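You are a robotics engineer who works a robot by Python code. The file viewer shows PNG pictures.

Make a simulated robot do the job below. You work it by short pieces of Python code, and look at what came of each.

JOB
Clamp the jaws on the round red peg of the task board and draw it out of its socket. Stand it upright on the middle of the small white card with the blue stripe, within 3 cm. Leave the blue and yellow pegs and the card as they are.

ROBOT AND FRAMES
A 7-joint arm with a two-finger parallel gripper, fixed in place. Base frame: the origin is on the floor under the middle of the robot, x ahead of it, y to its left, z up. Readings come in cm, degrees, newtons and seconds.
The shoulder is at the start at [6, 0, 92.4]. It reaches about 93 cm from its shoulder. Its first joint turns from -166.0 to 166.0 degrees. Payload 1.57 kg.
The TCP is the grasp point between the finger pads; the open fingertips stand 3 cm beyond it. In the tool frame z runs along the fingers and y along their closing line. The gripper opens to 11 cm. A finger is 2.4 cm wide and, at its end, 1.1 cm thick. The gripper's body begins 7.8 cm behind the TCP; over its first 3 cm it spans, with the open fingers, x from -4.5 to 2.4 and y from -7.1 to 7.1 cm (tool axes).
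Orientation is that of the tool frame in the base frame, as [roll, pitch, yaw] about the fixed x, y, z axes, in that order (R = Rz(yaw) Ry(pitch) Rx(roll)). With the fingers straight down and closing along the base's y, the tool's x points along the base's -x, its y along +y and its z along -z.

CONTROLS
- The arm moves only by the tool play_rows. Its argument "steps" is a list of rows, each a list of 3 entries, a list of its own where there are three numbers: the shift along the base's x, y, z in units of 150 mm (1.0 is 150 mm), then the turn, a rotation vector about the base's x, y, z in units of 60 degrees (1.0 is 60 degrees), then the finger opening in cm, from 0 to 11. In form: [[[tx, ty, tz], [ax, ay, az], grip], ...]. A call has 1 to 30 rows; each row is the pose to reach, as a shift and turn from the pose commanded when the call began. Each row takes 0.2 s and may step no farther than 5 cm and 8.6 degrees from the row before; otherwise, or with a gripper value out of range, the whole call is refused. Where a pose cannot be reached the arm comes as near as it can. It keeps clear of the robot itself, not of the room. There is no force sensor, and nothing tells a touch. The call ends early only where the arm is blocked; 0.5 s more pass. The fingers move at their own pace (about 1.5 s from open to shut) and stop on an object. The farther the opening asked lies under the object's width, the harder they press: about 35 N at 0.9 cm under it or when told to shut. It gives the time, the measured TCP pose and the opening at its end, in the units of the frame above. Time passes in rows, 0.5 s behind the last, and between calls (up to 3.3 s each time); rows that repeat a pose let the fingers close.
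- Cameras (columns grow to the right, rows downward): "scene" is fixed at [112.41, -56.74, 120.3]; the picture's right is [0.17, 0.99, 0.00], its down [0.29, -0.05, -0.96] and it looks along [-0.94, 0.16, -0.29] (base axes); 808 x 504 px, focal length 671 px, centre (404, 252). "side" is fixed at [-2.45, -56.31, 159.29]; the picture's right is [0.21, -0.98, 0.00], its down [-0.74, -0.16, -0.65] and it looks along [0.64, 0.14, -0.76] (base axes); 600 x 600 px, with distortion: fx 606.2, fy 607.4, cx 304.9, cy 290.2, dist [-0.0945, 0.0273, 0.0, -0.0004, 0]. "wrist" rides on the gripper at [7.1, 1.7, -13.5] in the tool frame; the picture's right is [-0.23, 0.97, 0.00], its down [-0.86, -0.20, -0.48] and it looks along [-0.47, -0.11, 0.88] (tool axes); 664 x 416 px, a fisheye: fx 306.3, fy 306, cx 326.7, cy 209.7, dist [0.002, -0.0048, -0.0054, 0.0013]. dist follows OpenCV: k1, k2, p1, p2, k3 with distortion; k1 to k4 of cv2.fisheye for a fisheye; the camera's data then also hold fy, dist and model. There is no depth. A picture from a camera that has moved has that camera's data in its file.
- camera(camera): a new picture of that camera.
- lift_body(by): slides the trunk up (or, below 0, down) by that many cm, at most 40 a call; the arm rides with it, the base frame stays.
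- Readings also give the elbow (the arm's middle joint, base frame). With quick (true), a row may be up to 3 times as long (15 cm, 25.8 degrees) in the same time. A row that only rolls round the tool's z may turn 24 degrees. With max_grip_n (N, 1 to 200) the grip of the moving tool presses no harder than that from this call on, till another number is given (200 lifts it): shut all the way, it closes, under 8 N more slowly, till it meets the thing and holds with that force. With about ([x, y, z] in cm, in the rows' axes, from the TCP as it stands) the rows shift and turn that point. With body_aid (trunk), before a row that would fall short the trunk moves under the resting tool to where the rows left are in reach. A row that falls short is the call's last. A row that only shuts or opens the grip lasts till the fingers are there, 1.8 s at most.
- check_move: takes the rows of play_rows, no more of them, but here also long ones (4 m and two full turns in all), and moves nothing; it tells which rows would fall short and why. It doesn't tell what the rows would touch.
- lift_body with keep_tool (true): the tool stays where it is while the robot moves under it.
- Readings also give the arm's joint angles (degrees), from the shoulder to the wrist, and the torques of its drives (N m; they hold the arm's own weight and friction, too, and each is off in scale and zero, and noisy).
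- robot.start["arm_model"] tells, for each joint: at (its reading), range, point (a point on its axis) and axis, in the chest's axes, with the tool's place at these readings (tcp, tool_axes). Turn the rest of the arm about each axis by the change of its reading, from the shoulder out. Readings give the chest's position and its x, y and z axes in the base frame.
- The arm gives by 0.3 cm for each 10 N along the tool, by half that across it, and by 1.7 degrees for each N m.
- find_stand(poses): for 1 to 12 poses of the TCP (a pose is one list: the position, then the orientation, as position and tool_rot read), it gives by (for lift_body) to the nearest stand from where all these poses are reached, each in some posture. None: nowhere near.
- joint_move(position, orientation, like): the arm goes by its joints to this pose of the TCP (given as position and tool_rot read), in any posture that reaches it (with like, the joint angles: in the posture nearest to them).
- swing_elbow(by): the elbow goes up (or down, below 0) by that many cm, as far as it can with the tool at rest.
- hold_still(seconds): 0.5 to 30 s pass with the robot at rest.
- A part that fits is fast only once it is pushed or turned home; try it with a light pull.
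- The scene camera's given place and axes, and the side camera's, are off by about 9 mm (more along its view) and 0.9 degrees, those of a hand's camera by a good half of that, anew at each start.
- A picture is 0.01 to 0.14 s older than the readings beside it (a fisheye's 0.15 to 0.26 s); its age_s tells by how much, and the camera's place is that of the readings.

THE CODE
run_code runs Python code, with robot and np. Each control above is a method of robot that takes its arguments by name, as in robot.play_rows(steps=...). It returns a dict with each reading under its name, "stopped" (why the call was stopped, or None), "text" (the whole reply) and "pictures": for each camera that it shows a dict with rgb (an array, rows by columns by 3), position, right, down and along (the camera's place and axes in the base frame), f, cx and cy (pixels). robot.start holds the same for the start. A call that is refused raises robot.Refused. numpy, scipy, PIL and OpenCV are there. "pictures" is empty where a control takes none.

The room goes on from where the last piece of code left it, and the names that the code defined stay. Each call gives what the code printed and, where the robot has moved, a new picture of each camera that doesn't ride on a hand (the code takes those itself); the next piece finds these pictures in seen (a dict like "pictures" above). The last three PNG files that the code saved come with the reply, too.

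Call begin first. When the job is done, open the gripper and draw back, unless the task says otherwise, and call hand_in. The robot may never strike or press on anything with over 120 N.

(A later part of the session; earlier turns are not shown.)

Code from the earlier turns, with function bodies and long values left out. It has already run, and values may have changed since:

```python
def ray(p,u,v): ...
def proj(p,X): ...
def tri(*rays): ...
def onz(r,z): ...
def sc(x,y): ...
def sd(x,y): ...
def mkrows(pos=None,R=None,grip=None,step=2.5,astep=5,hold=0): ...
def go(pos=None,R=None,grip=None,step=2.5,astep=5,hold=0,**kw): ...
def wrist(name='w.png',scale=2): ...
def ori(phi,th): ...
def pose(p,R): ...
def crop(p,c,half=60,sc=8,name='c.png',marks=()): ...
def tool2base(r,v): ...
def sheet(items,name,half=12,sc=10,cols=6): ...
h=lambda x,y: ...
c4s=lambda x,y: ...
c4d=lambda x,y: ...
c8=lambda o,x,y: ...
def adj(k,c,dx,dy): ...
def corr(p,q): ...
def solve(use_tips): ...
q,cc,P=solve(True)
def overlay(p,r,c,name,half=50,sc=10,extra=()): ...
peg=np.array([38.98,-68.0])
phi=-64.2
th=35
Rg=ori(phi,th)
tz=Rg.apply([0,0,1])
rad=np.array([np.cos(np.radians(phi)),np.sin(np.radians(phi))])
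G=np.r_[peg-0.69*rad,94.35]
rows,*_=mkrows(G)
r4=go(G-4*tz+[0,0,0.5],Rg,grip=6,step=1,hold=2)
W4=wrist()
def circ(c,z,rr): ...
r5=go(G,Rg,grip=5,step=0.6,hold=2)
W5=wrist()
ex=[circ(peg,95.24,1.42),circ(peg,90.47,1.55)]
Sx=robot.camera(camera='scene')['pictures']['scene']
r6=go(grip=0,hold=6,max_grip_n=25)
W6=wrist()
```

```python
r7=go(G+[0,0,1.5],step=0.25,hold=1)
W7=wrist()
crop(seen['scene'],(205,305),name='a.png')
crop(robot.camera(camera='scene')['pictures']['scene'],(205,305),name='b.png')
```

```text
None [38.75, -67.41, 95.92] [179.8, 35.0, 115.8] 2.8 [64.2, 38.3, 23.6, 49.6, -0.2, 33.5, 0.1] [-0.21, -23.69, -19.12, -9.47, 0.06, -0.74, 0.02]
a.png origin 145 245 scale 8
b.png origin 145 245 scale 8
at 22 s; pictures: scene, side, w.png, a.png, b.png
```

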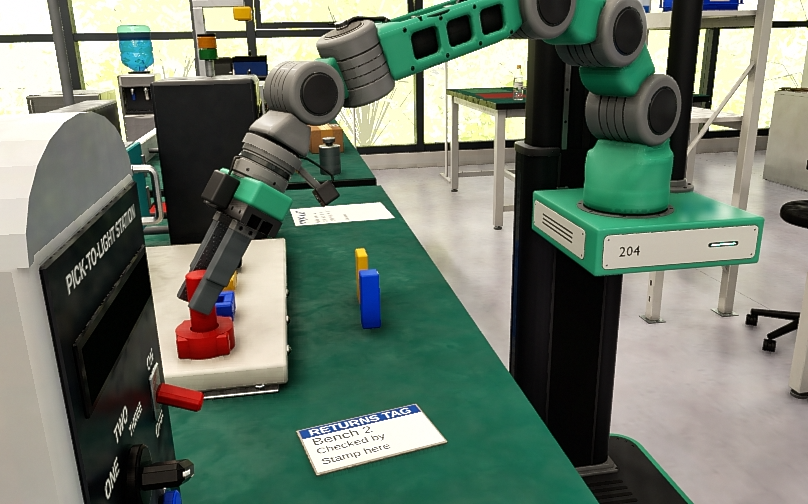

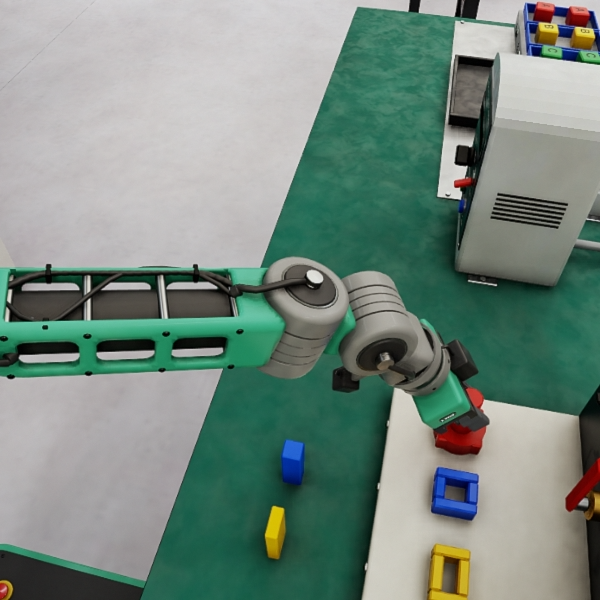

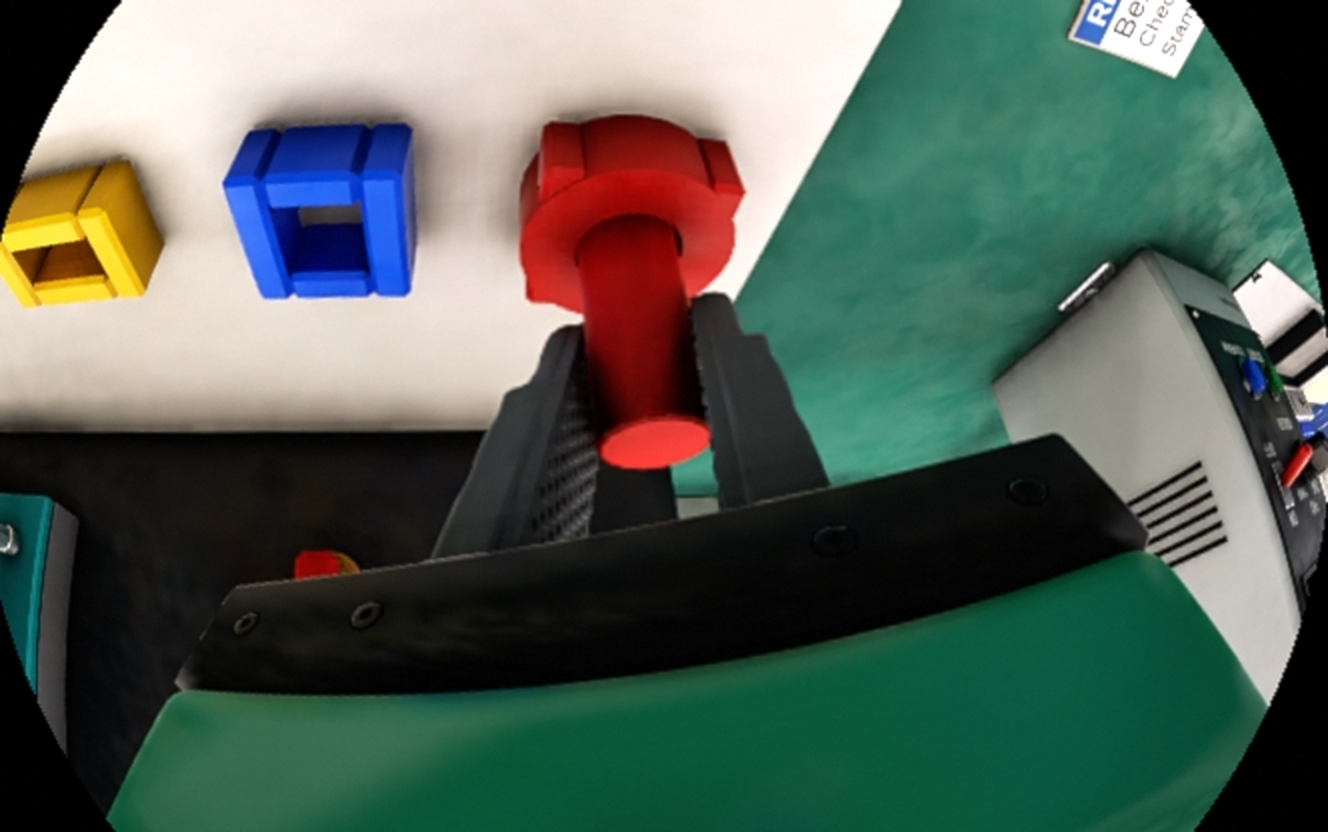

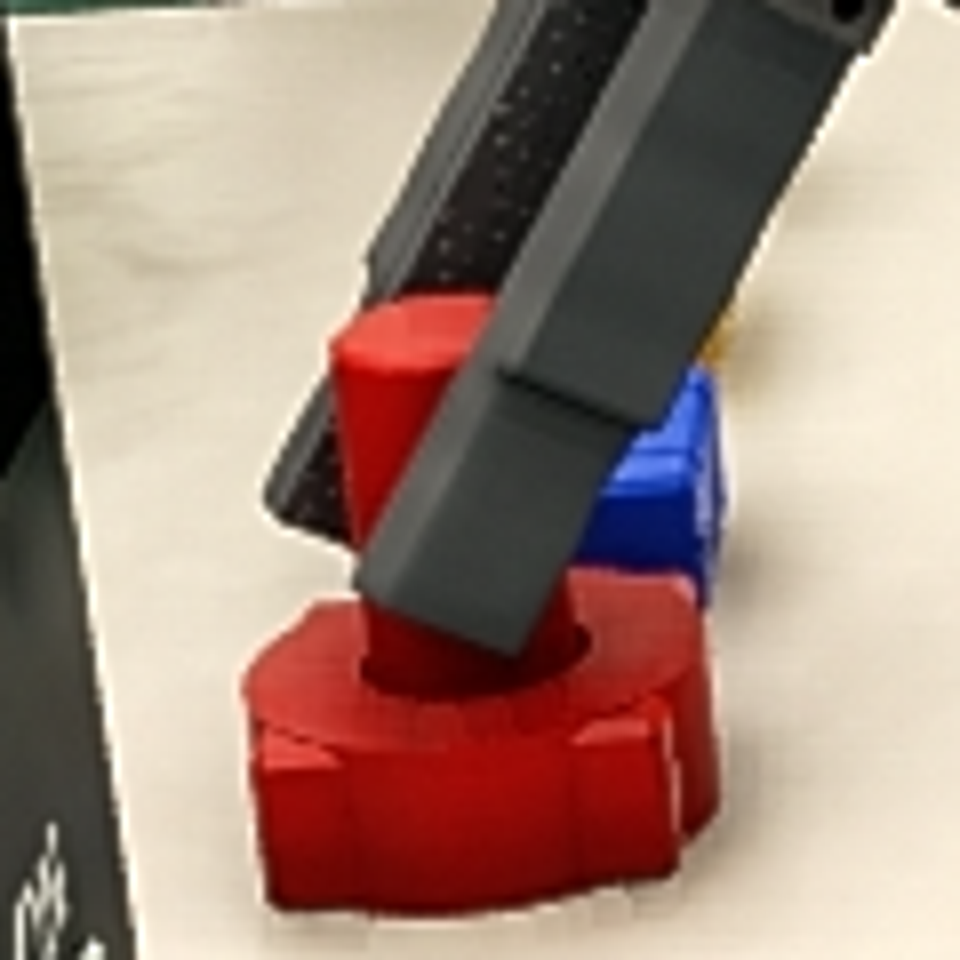

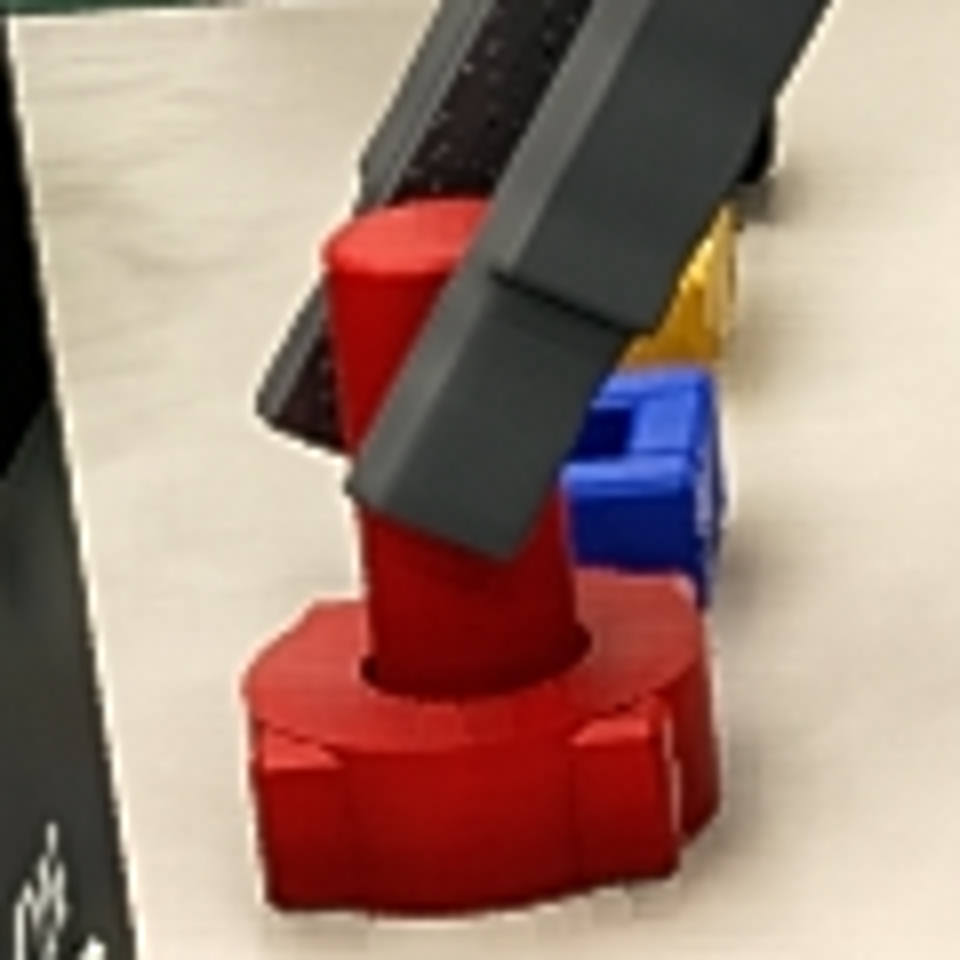

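```python
go(G+[0,0,3.5],step=0.25)
r8=go(G+[0,0,7],step=0.6,hold=1)
W8=wrist()
S8=robot.camera(camera='scene')['pictures']['scene']
dz=7
ex=[circ(peg,95.24+dz,1.42),circ(peg,87.85+dz,1.42)]
overlay(corr(S8,q['S']),r8,(200,260),'a.png',half=50,sc=10,extra=ex)
overlay(corr(W8,q['W']),r8,(325,165),'c.png',half=100,sc=5,extra=ex)
```

```text
None [38.67, -67.36, 97.94] [179.8, 35.0, 115.8] 2.8 [64.2, 37.2, 22.7, 49.6, -0.2, 35.5, 0.1] [0.22, -23.33, -18.55, -9.34, -0.15, -0.7, 0.04]
None [38.73, -67.55, 101.46] [179.8, 35.0, 115.8] 2.8 [64.2, 36.4, 20.7, 48.4, -0.2, 39.5, 0.1] [-0.03, -23.43, -18.19, -9.84, -0.07, -0.76, 0.04]
at 26 s; pictures: scene, side, w.png, a.png, c.png
```

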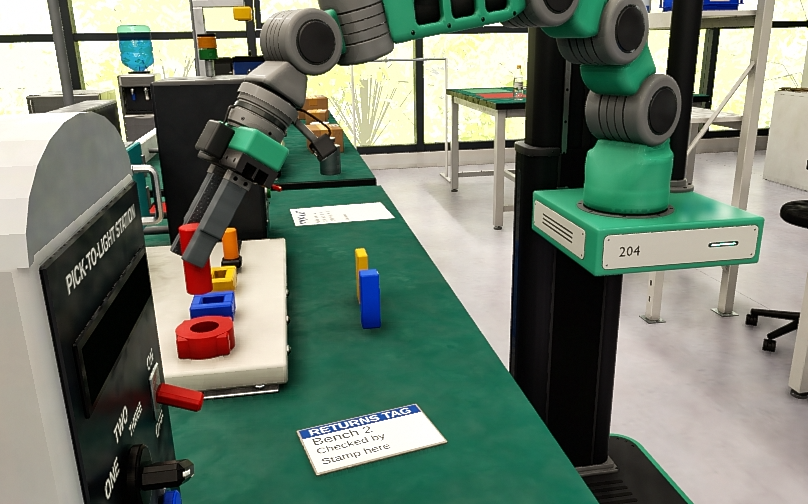

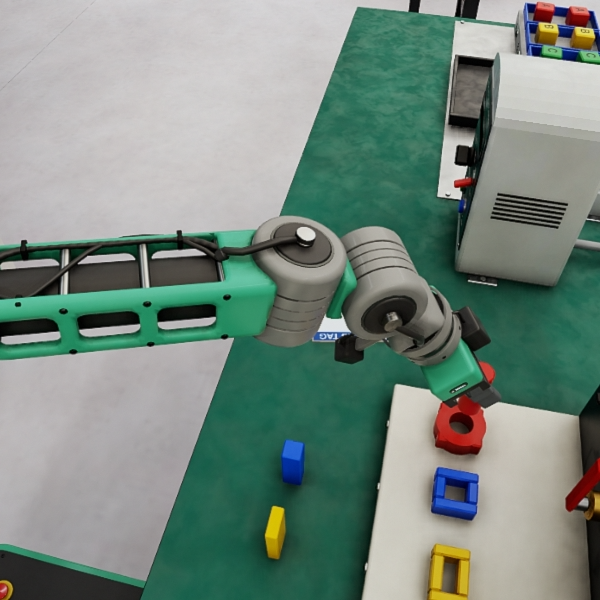

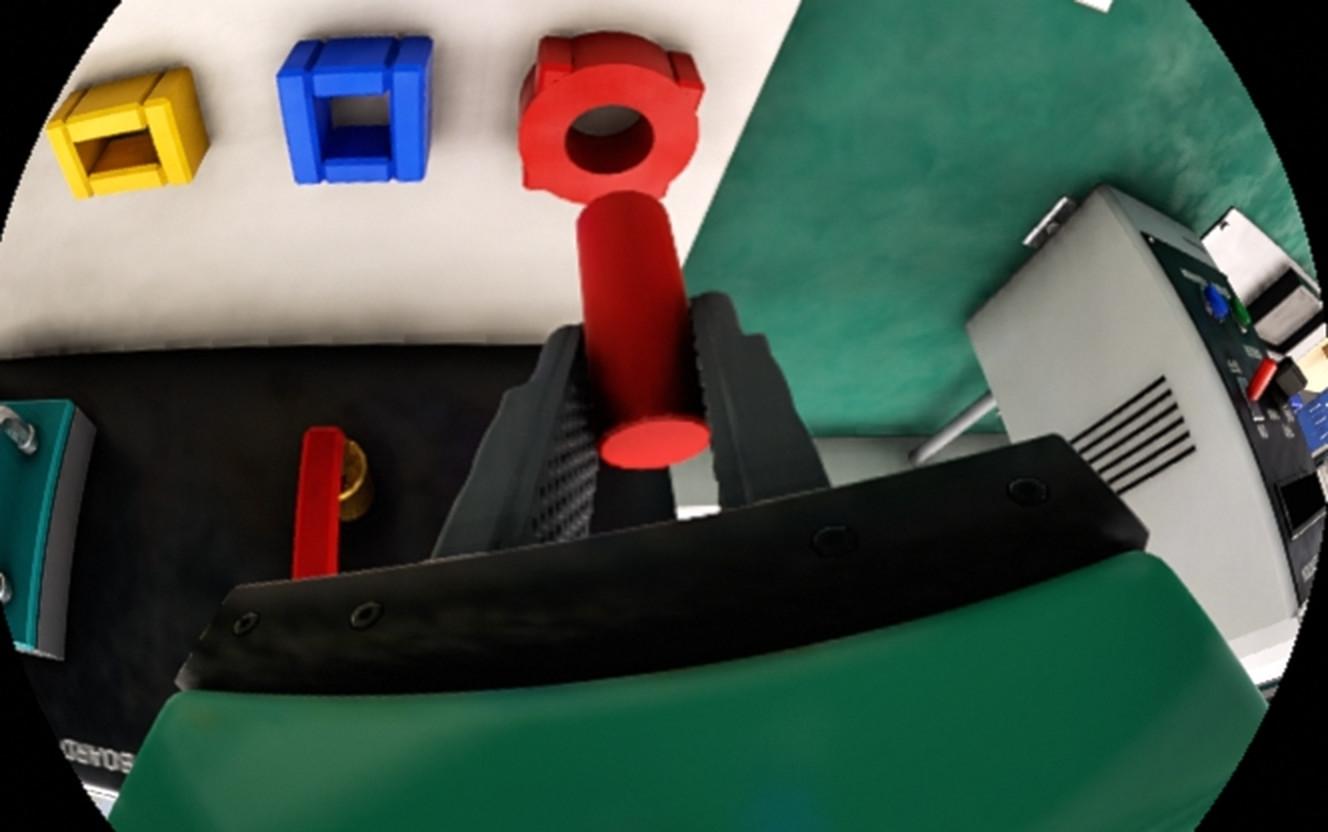

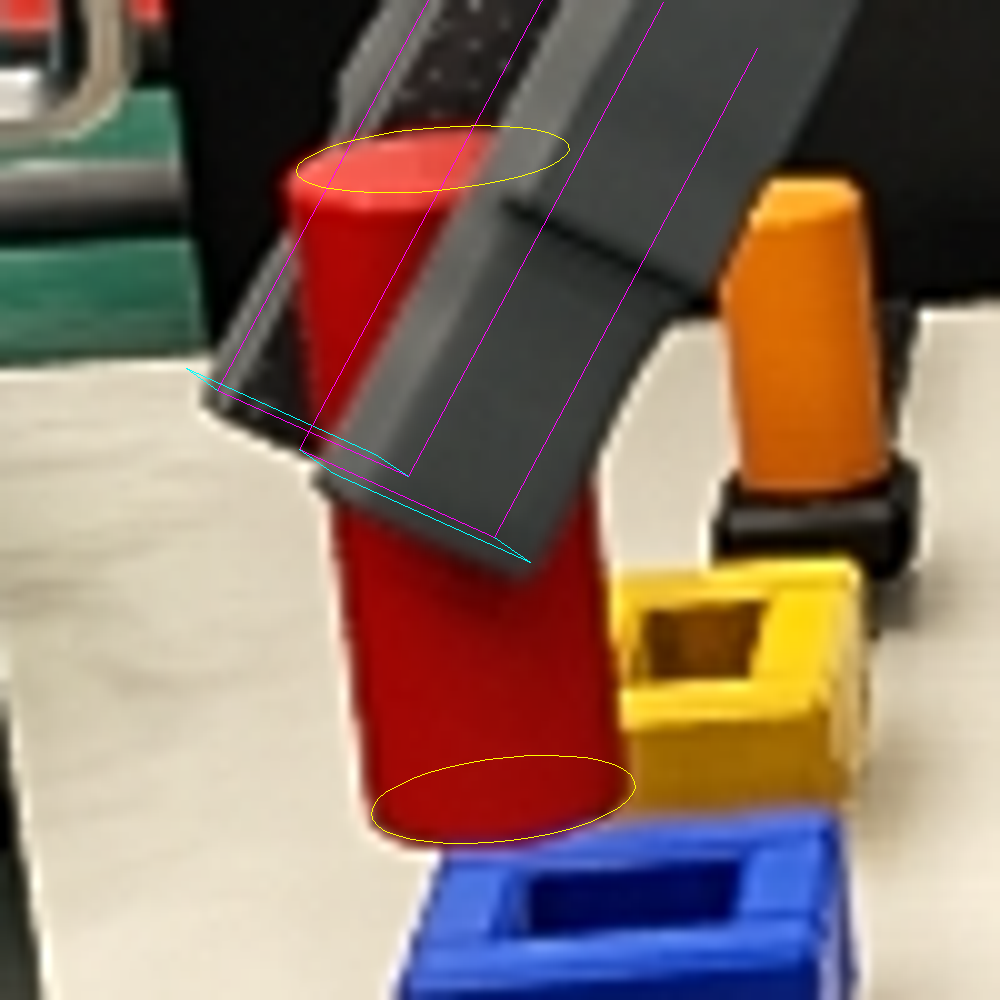

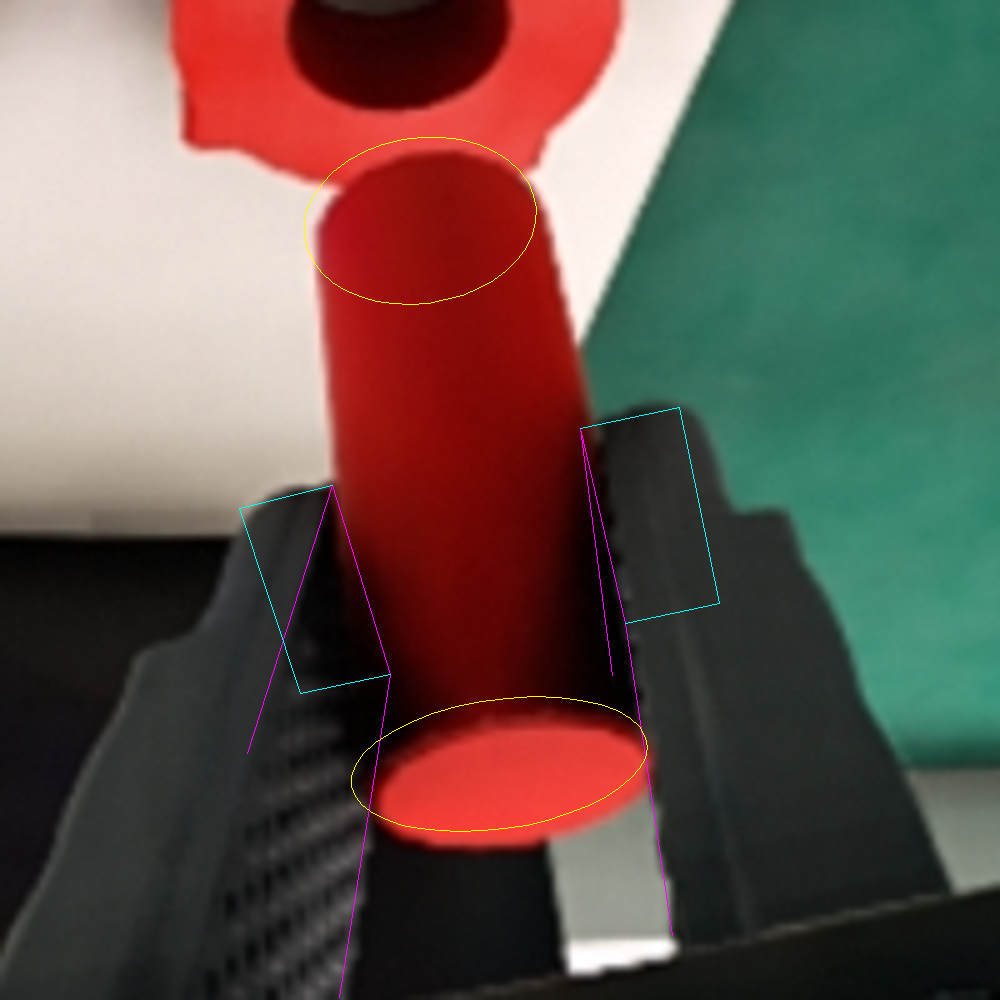

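```python
card=np.mean([P[k] for k in('c1','c2','c3','c4')],0);print(card)
phi2=-45.5;Rp=ori(phi2,35);rad2=np.array([np.cos(np.radians(phi2)),np.sin(np.radians(phi2))])
Pl=np.r_[card[:2]-0.69*rad2,91.5]
rows,*_=mkrows(np.r_[Pl[:2],101.35],Rp,step=1.2);chk=robot.check_move(steps=rows)['text'];print(chk)
if 'every row' in chk:
    go(np.r_[Pl[:2],101.35],Rp,step=1.2)
    r9=go(Pl+[0,0,1.5],step=0.7,hold=2)
    W9=wrist()
    S9=robot.camera(camera='scene')['pictures']['scene']
    ex=[circ(card,85.0+1.5+7.4,1.42),circ(card,85+1.5,1.42),circ(card,85,1.42),[P[k] for k in('c1','c2','c3','c4','c1')]]
    overlay(corr(S9,q['S']),r9,(370,400),'a.png',half=84,sc=6,extra=ex)
    overlay(corr(W9,q['W']),r9,(325,140),'c.png',half=125,sc=4,extra=ex)
```

```text
[ 56.38 -51.26  85.01]
every row is in reach
None [55.93, -50.84, 101.37] [-179.6, 35.0, 134.4] 0.0 [45.3, 25.8, 25.3, 59.0, 0.7, 34.9, -0.1] [-0.14, -21.1, -17.81, -9.18, -0.05, -0.78, 0.09]
None [55.93, -50.72, 92.98] [-179.8, 35.0, 134.3] 0.0 [45.3, 30.2, 29.2, 59.9, 0.5, 25.7, 0.0] [0.19, -22.35, -17.44, -8.08, -0.08, -0.7, 0.04]
at 33 s; pictures: scene, side, w.png, a.png, c.png
```

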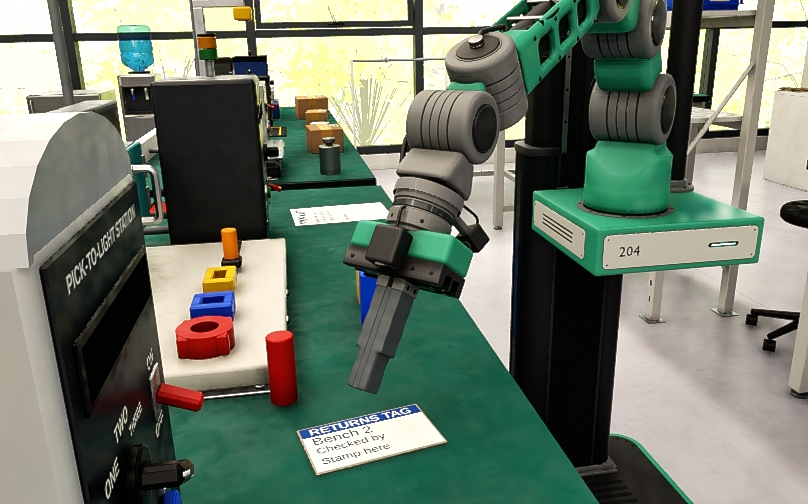

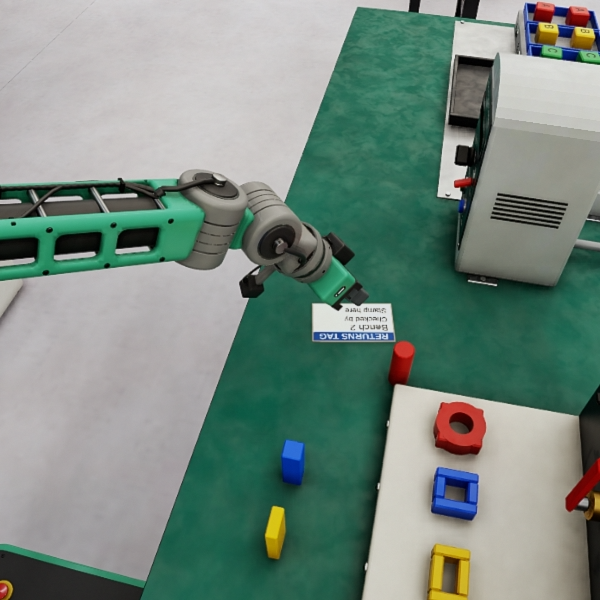

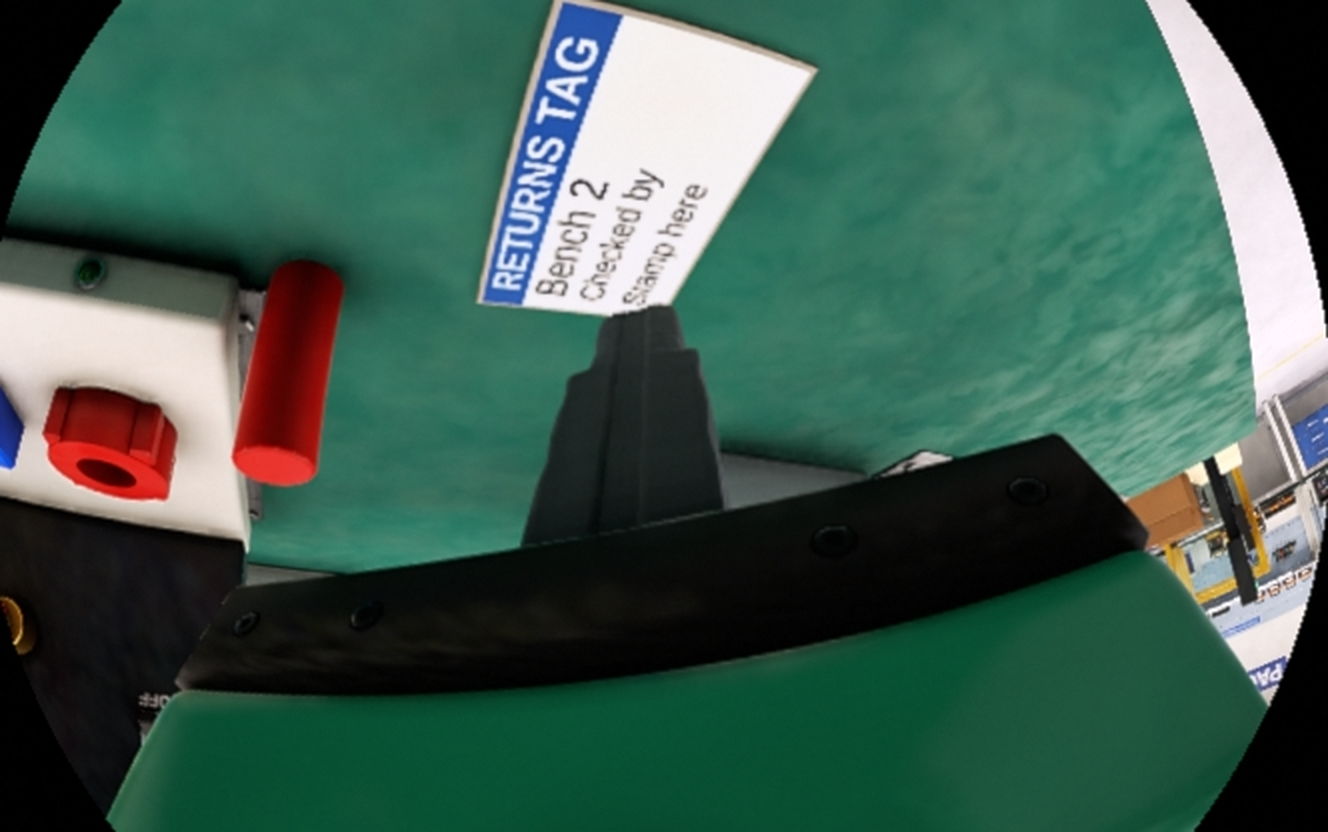

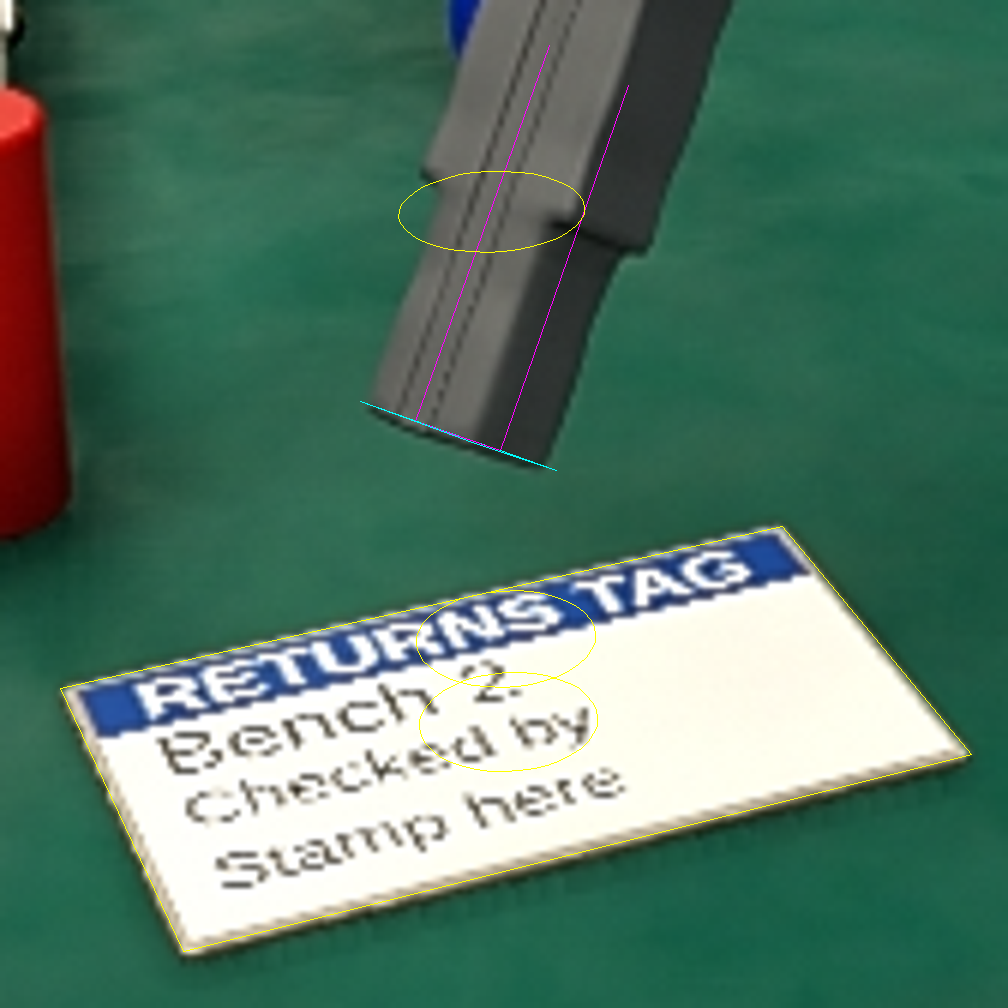

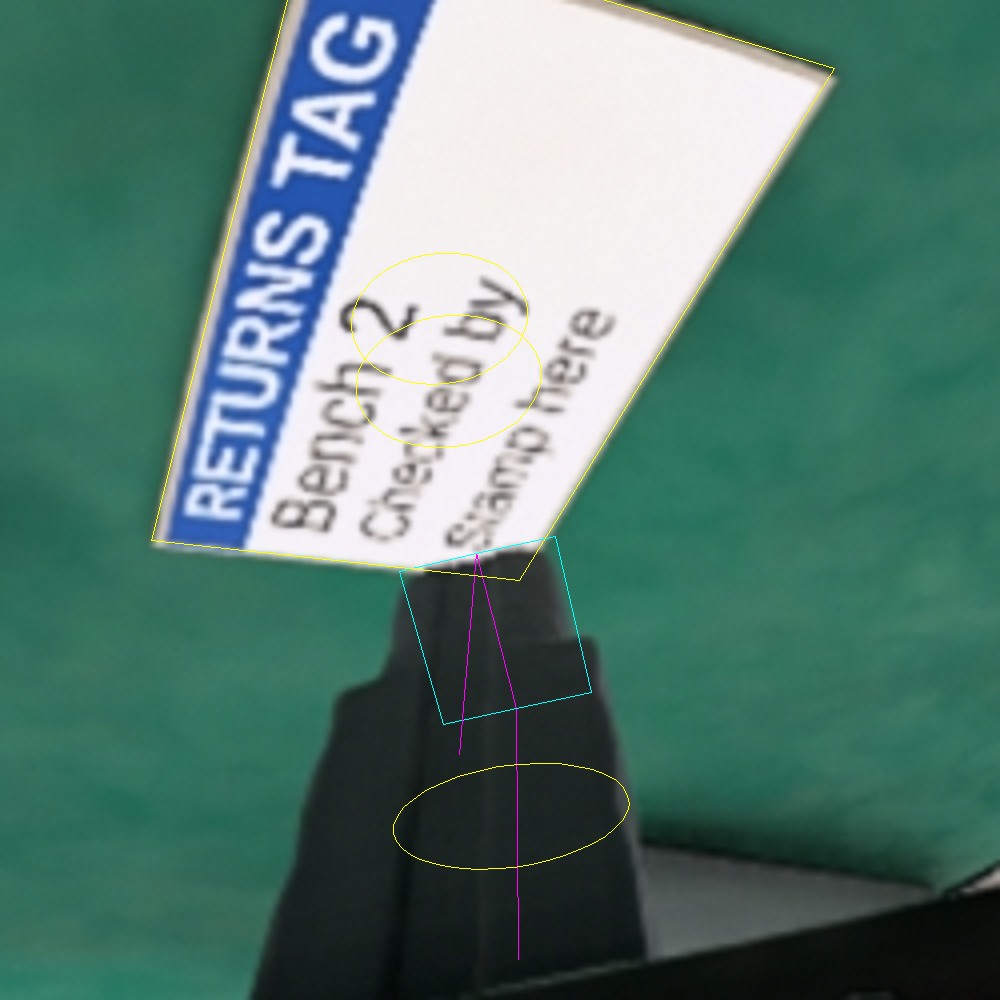

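```python
D9=seen['side']
crop(S9,(282,368),half=50,sc=10,name='a.png')
crop(D9,(402,365),half=40,sc=12,name='b.png')
crop(W9,(143,186),half=70,sc=7,name='c.png')
Sc=corr(S9,q['S']);Dc=corr(D9,q['D']);Wc=corr(W9,q['W'])
print(tri(ray(Sc,280,336),ray(Dc,404,348),ray(Wc,*h(275,465))))
print(r9['text'])
```

```text
a.png origin 232 318 scale 10
b.png origin 362 325 scale 12
c.png origin 73 116 scale 7
(array([ 47.69, -59.36,  92.3 ]), [0.07, 0.04, 0.06])
clock: 33.3
position: [55.93, -50.72, 92.98]
tool_rot: [-179.8, 35.0, 134.3]
finger_gap: 0.0
joint angles: [45.3, 30.2, 29.2, 59.9, 0.5, 25.7, 0.0]
joint torques: [0.19, -22.35, -17.44, -8.08, -0.08, -0.7, 0.04]
elbow: [22.45, -16.46, 127.89]
joints allow a turn about the tool's z of: [170.0, -170.0]
trunk travel left (down, up): [-50.3, 8.7]
chest position: [-0.08, -0.04, 109.61]
chest axes: [[1.0, 0.0, 0.0], [0.0, 1.0, 0.0001], [0.0, -0.0001, 1.0]]
at 33 s; pictures: a.png, b.png, c.png
```

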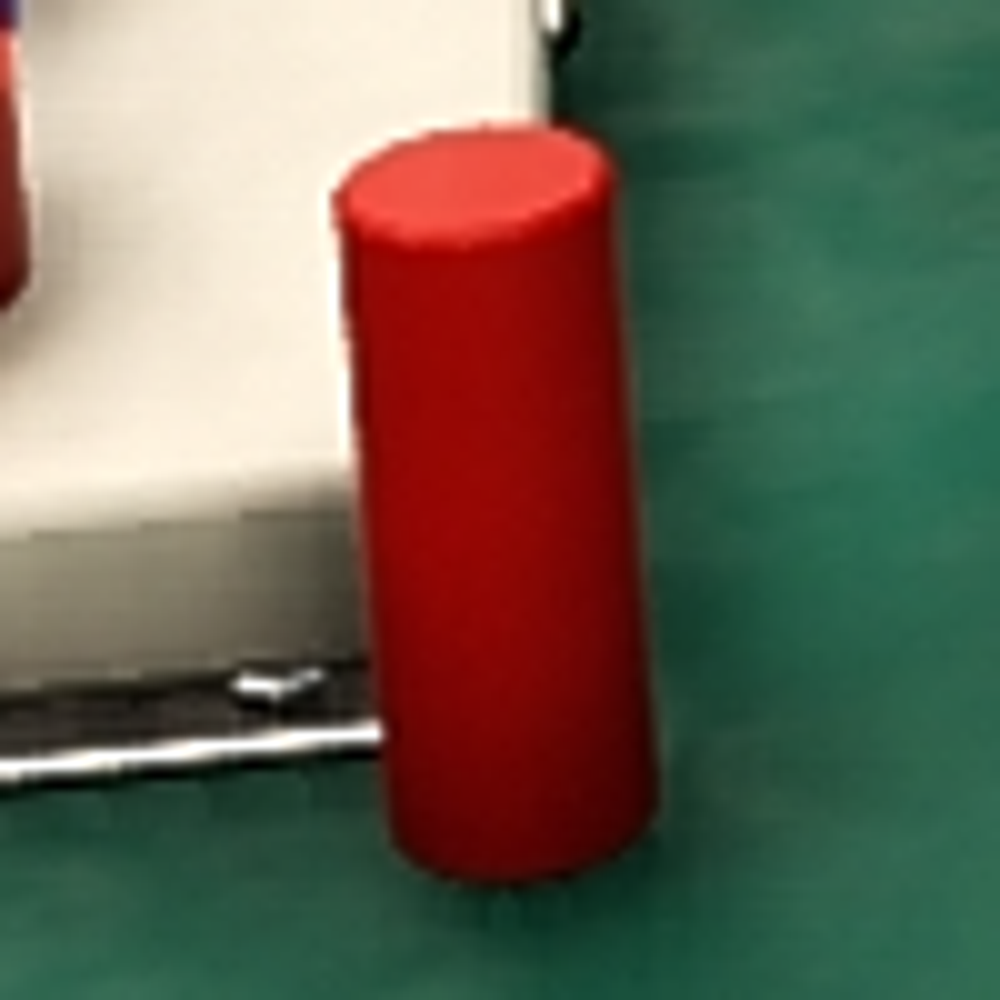

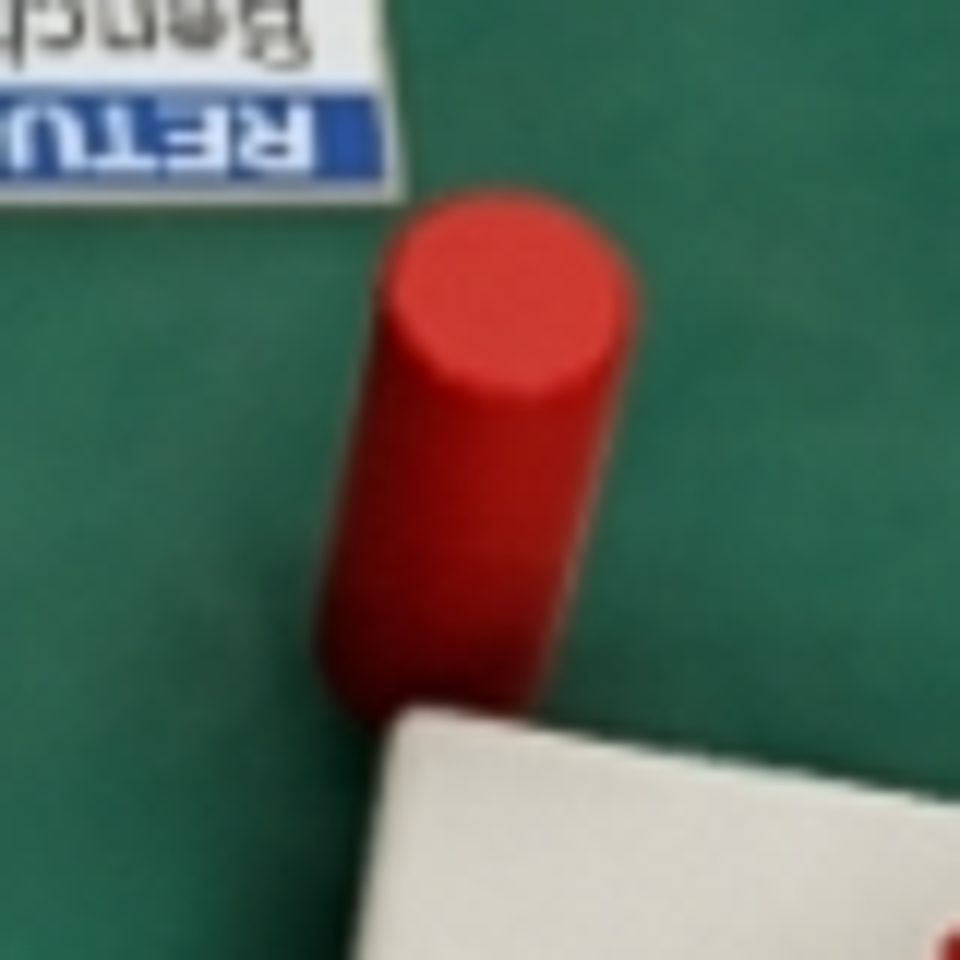

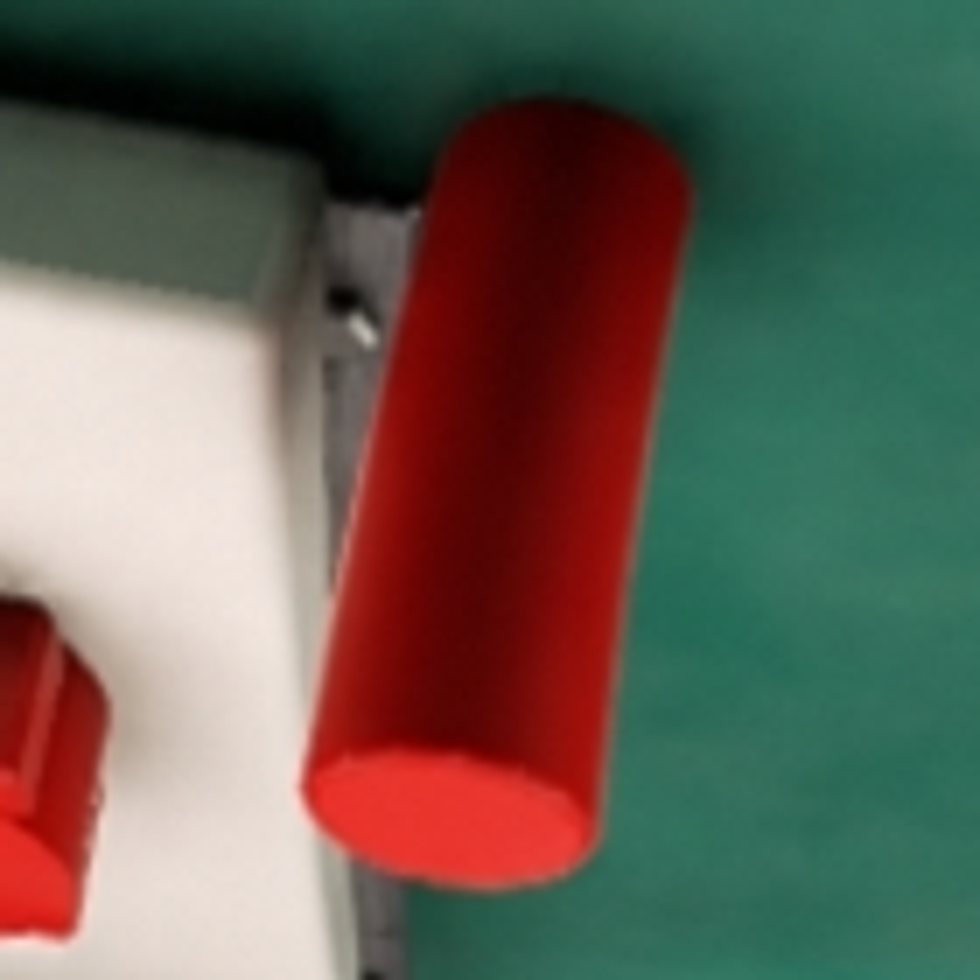

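```python
peg2=np.array([47.69,-59.36]);phi3=-54.9;Rg2=ori(phi3,35);tz2=Rg2.apply([0,0,1]);rad3=np.array([np.cos(np.radians(phi3)),np.sin(np.radians(phi3))])
G2=np.r_[peg2-0.5*rad3,91.35]
go(Pl+[0,0,8],grip=6,step=1.2,max_grip_n=200)
pre=G2-4*tz2+[0,0,0.7]
go(np.r_[pre[:2],99.5],Rg2,step=1.2)
r10=go(pre,step=0.8,hold=2)
W10=wrist()
ex=[circ(peg2,92.3,1.42),circ(peg2,84.85,1.42)]
overlay(corr(W10,q['W']),r10,(325,145),'c.png',half=100,sc=5,extra=ex)
```

```text
None [55.95, -50.83, 99.66] [-179.6, 35.2, 134.4] 6.01 [45.2, 26.1, 26.2, 60.0, 0.6, 32.6, 0.0] [0.16, -21.52, -17.33, -8.65, 0.05, -0.8, 0.03]
None [45.96, -57.21, 99.72] [179.6, 35.0, 124.8] 6.01 [55.2, 23.0, 27.5, 63.4, -0.4, 31.1, 0.2] [-0.45, -21.12, -16.98, -8.36, -0.02, -0.76, 0.04]
None [46.04, -57.32, 95.43] [179.7, 35.0, 124.8] 6.01 [55.1, 25.4, 29.4, 63.7, -0.3, 26.5, 0.2] [-0.08, -21.79, -16.81, -8.44, -0.05, -0.71, 0.02]
at 39 s; pictures: scene, side, w.png, c.png
```

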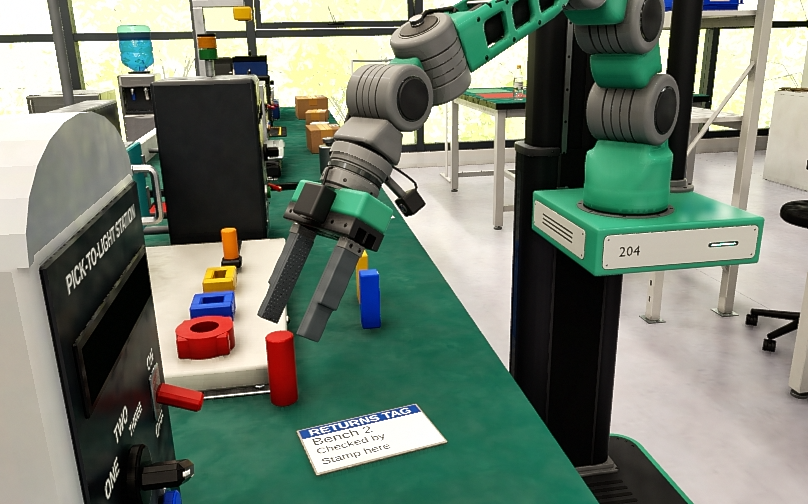

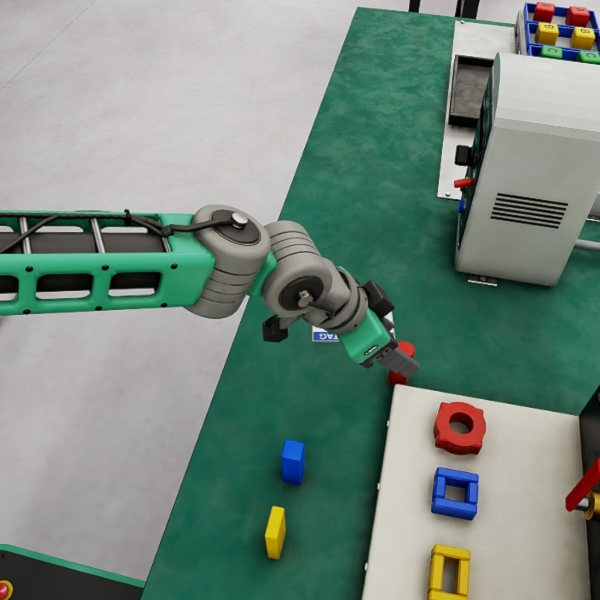

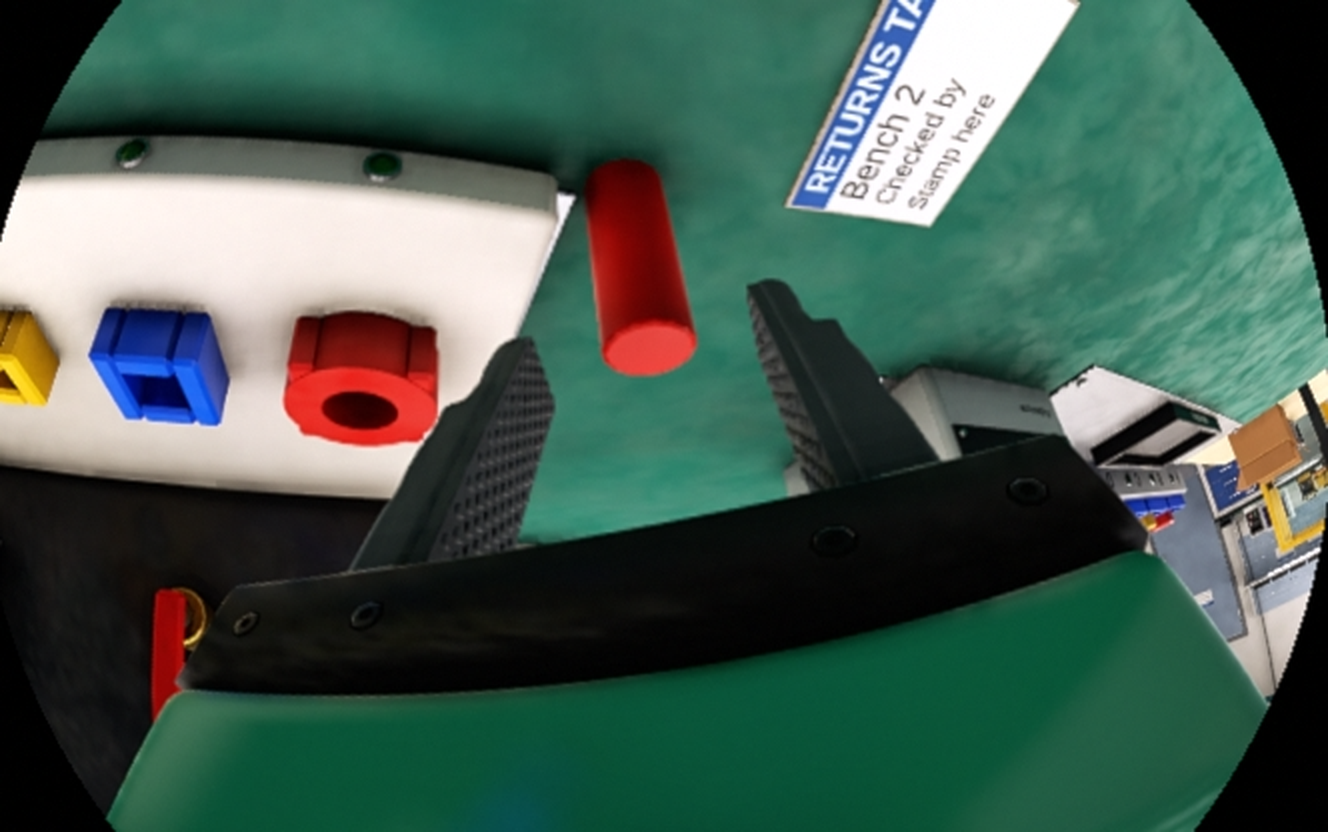

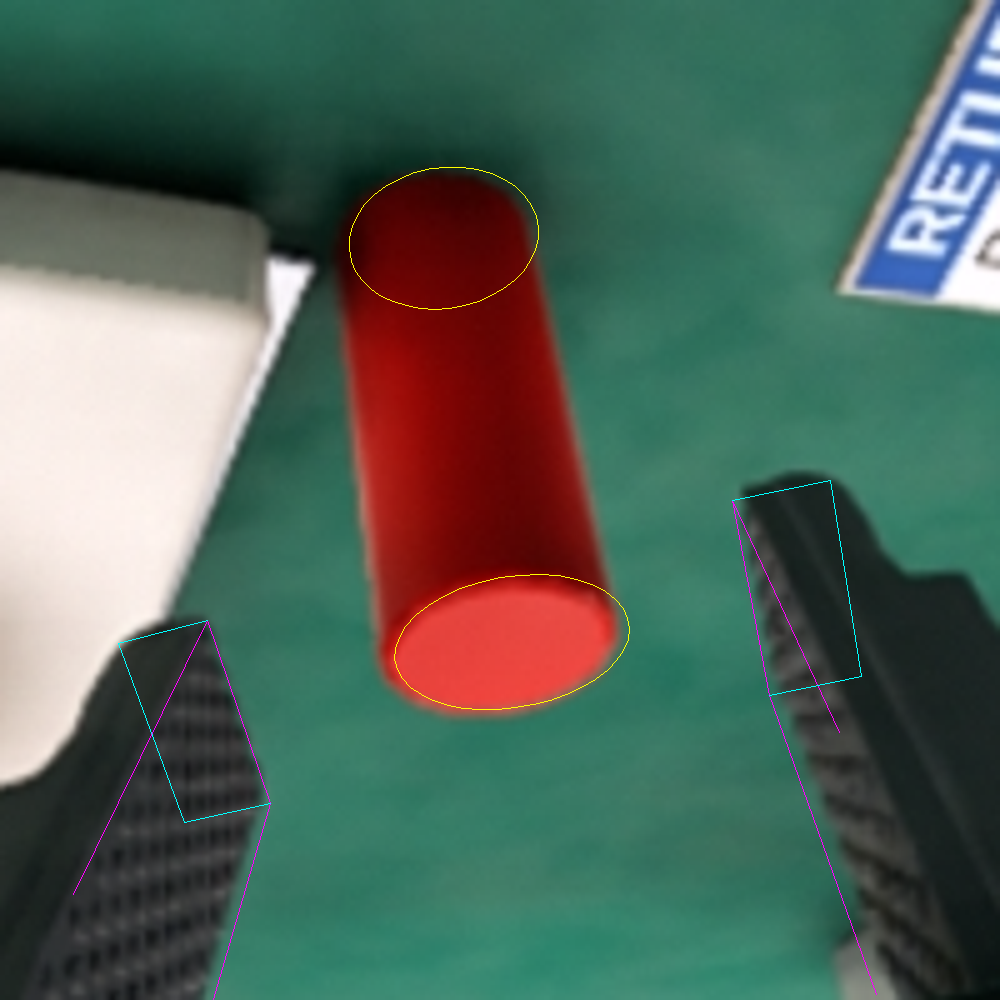

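```python
G2=G2-0.1*Rg2.apply([0,1,0])
r11=go(G2,grip=4.6,step=0.5,hold=2)
W11=wrist()
overlay(corr(W11,q['W']),r11,(325,160),'c.png',half=100,sc=5,extra=ex)
S11=robot.camera(camera='scene')['pictures']['scene']
overlay(corr(S11,q['S']),r11,(282,360),'a.png',half=62,sc=8,extra=ex)
```

```text
None [47.27, -59.05, 91.54] [179.7, 35.0, 124.8] 4.6 [55.2, 33.6, 28.5, 57.9, -0.4, 25.0, 0.1] [-0.16, -23.37, -16.87, -8.13, -0.09, -0.83, 0.03]
at 42 s; pictures: scene, side, w.png, c.png, a.png
```

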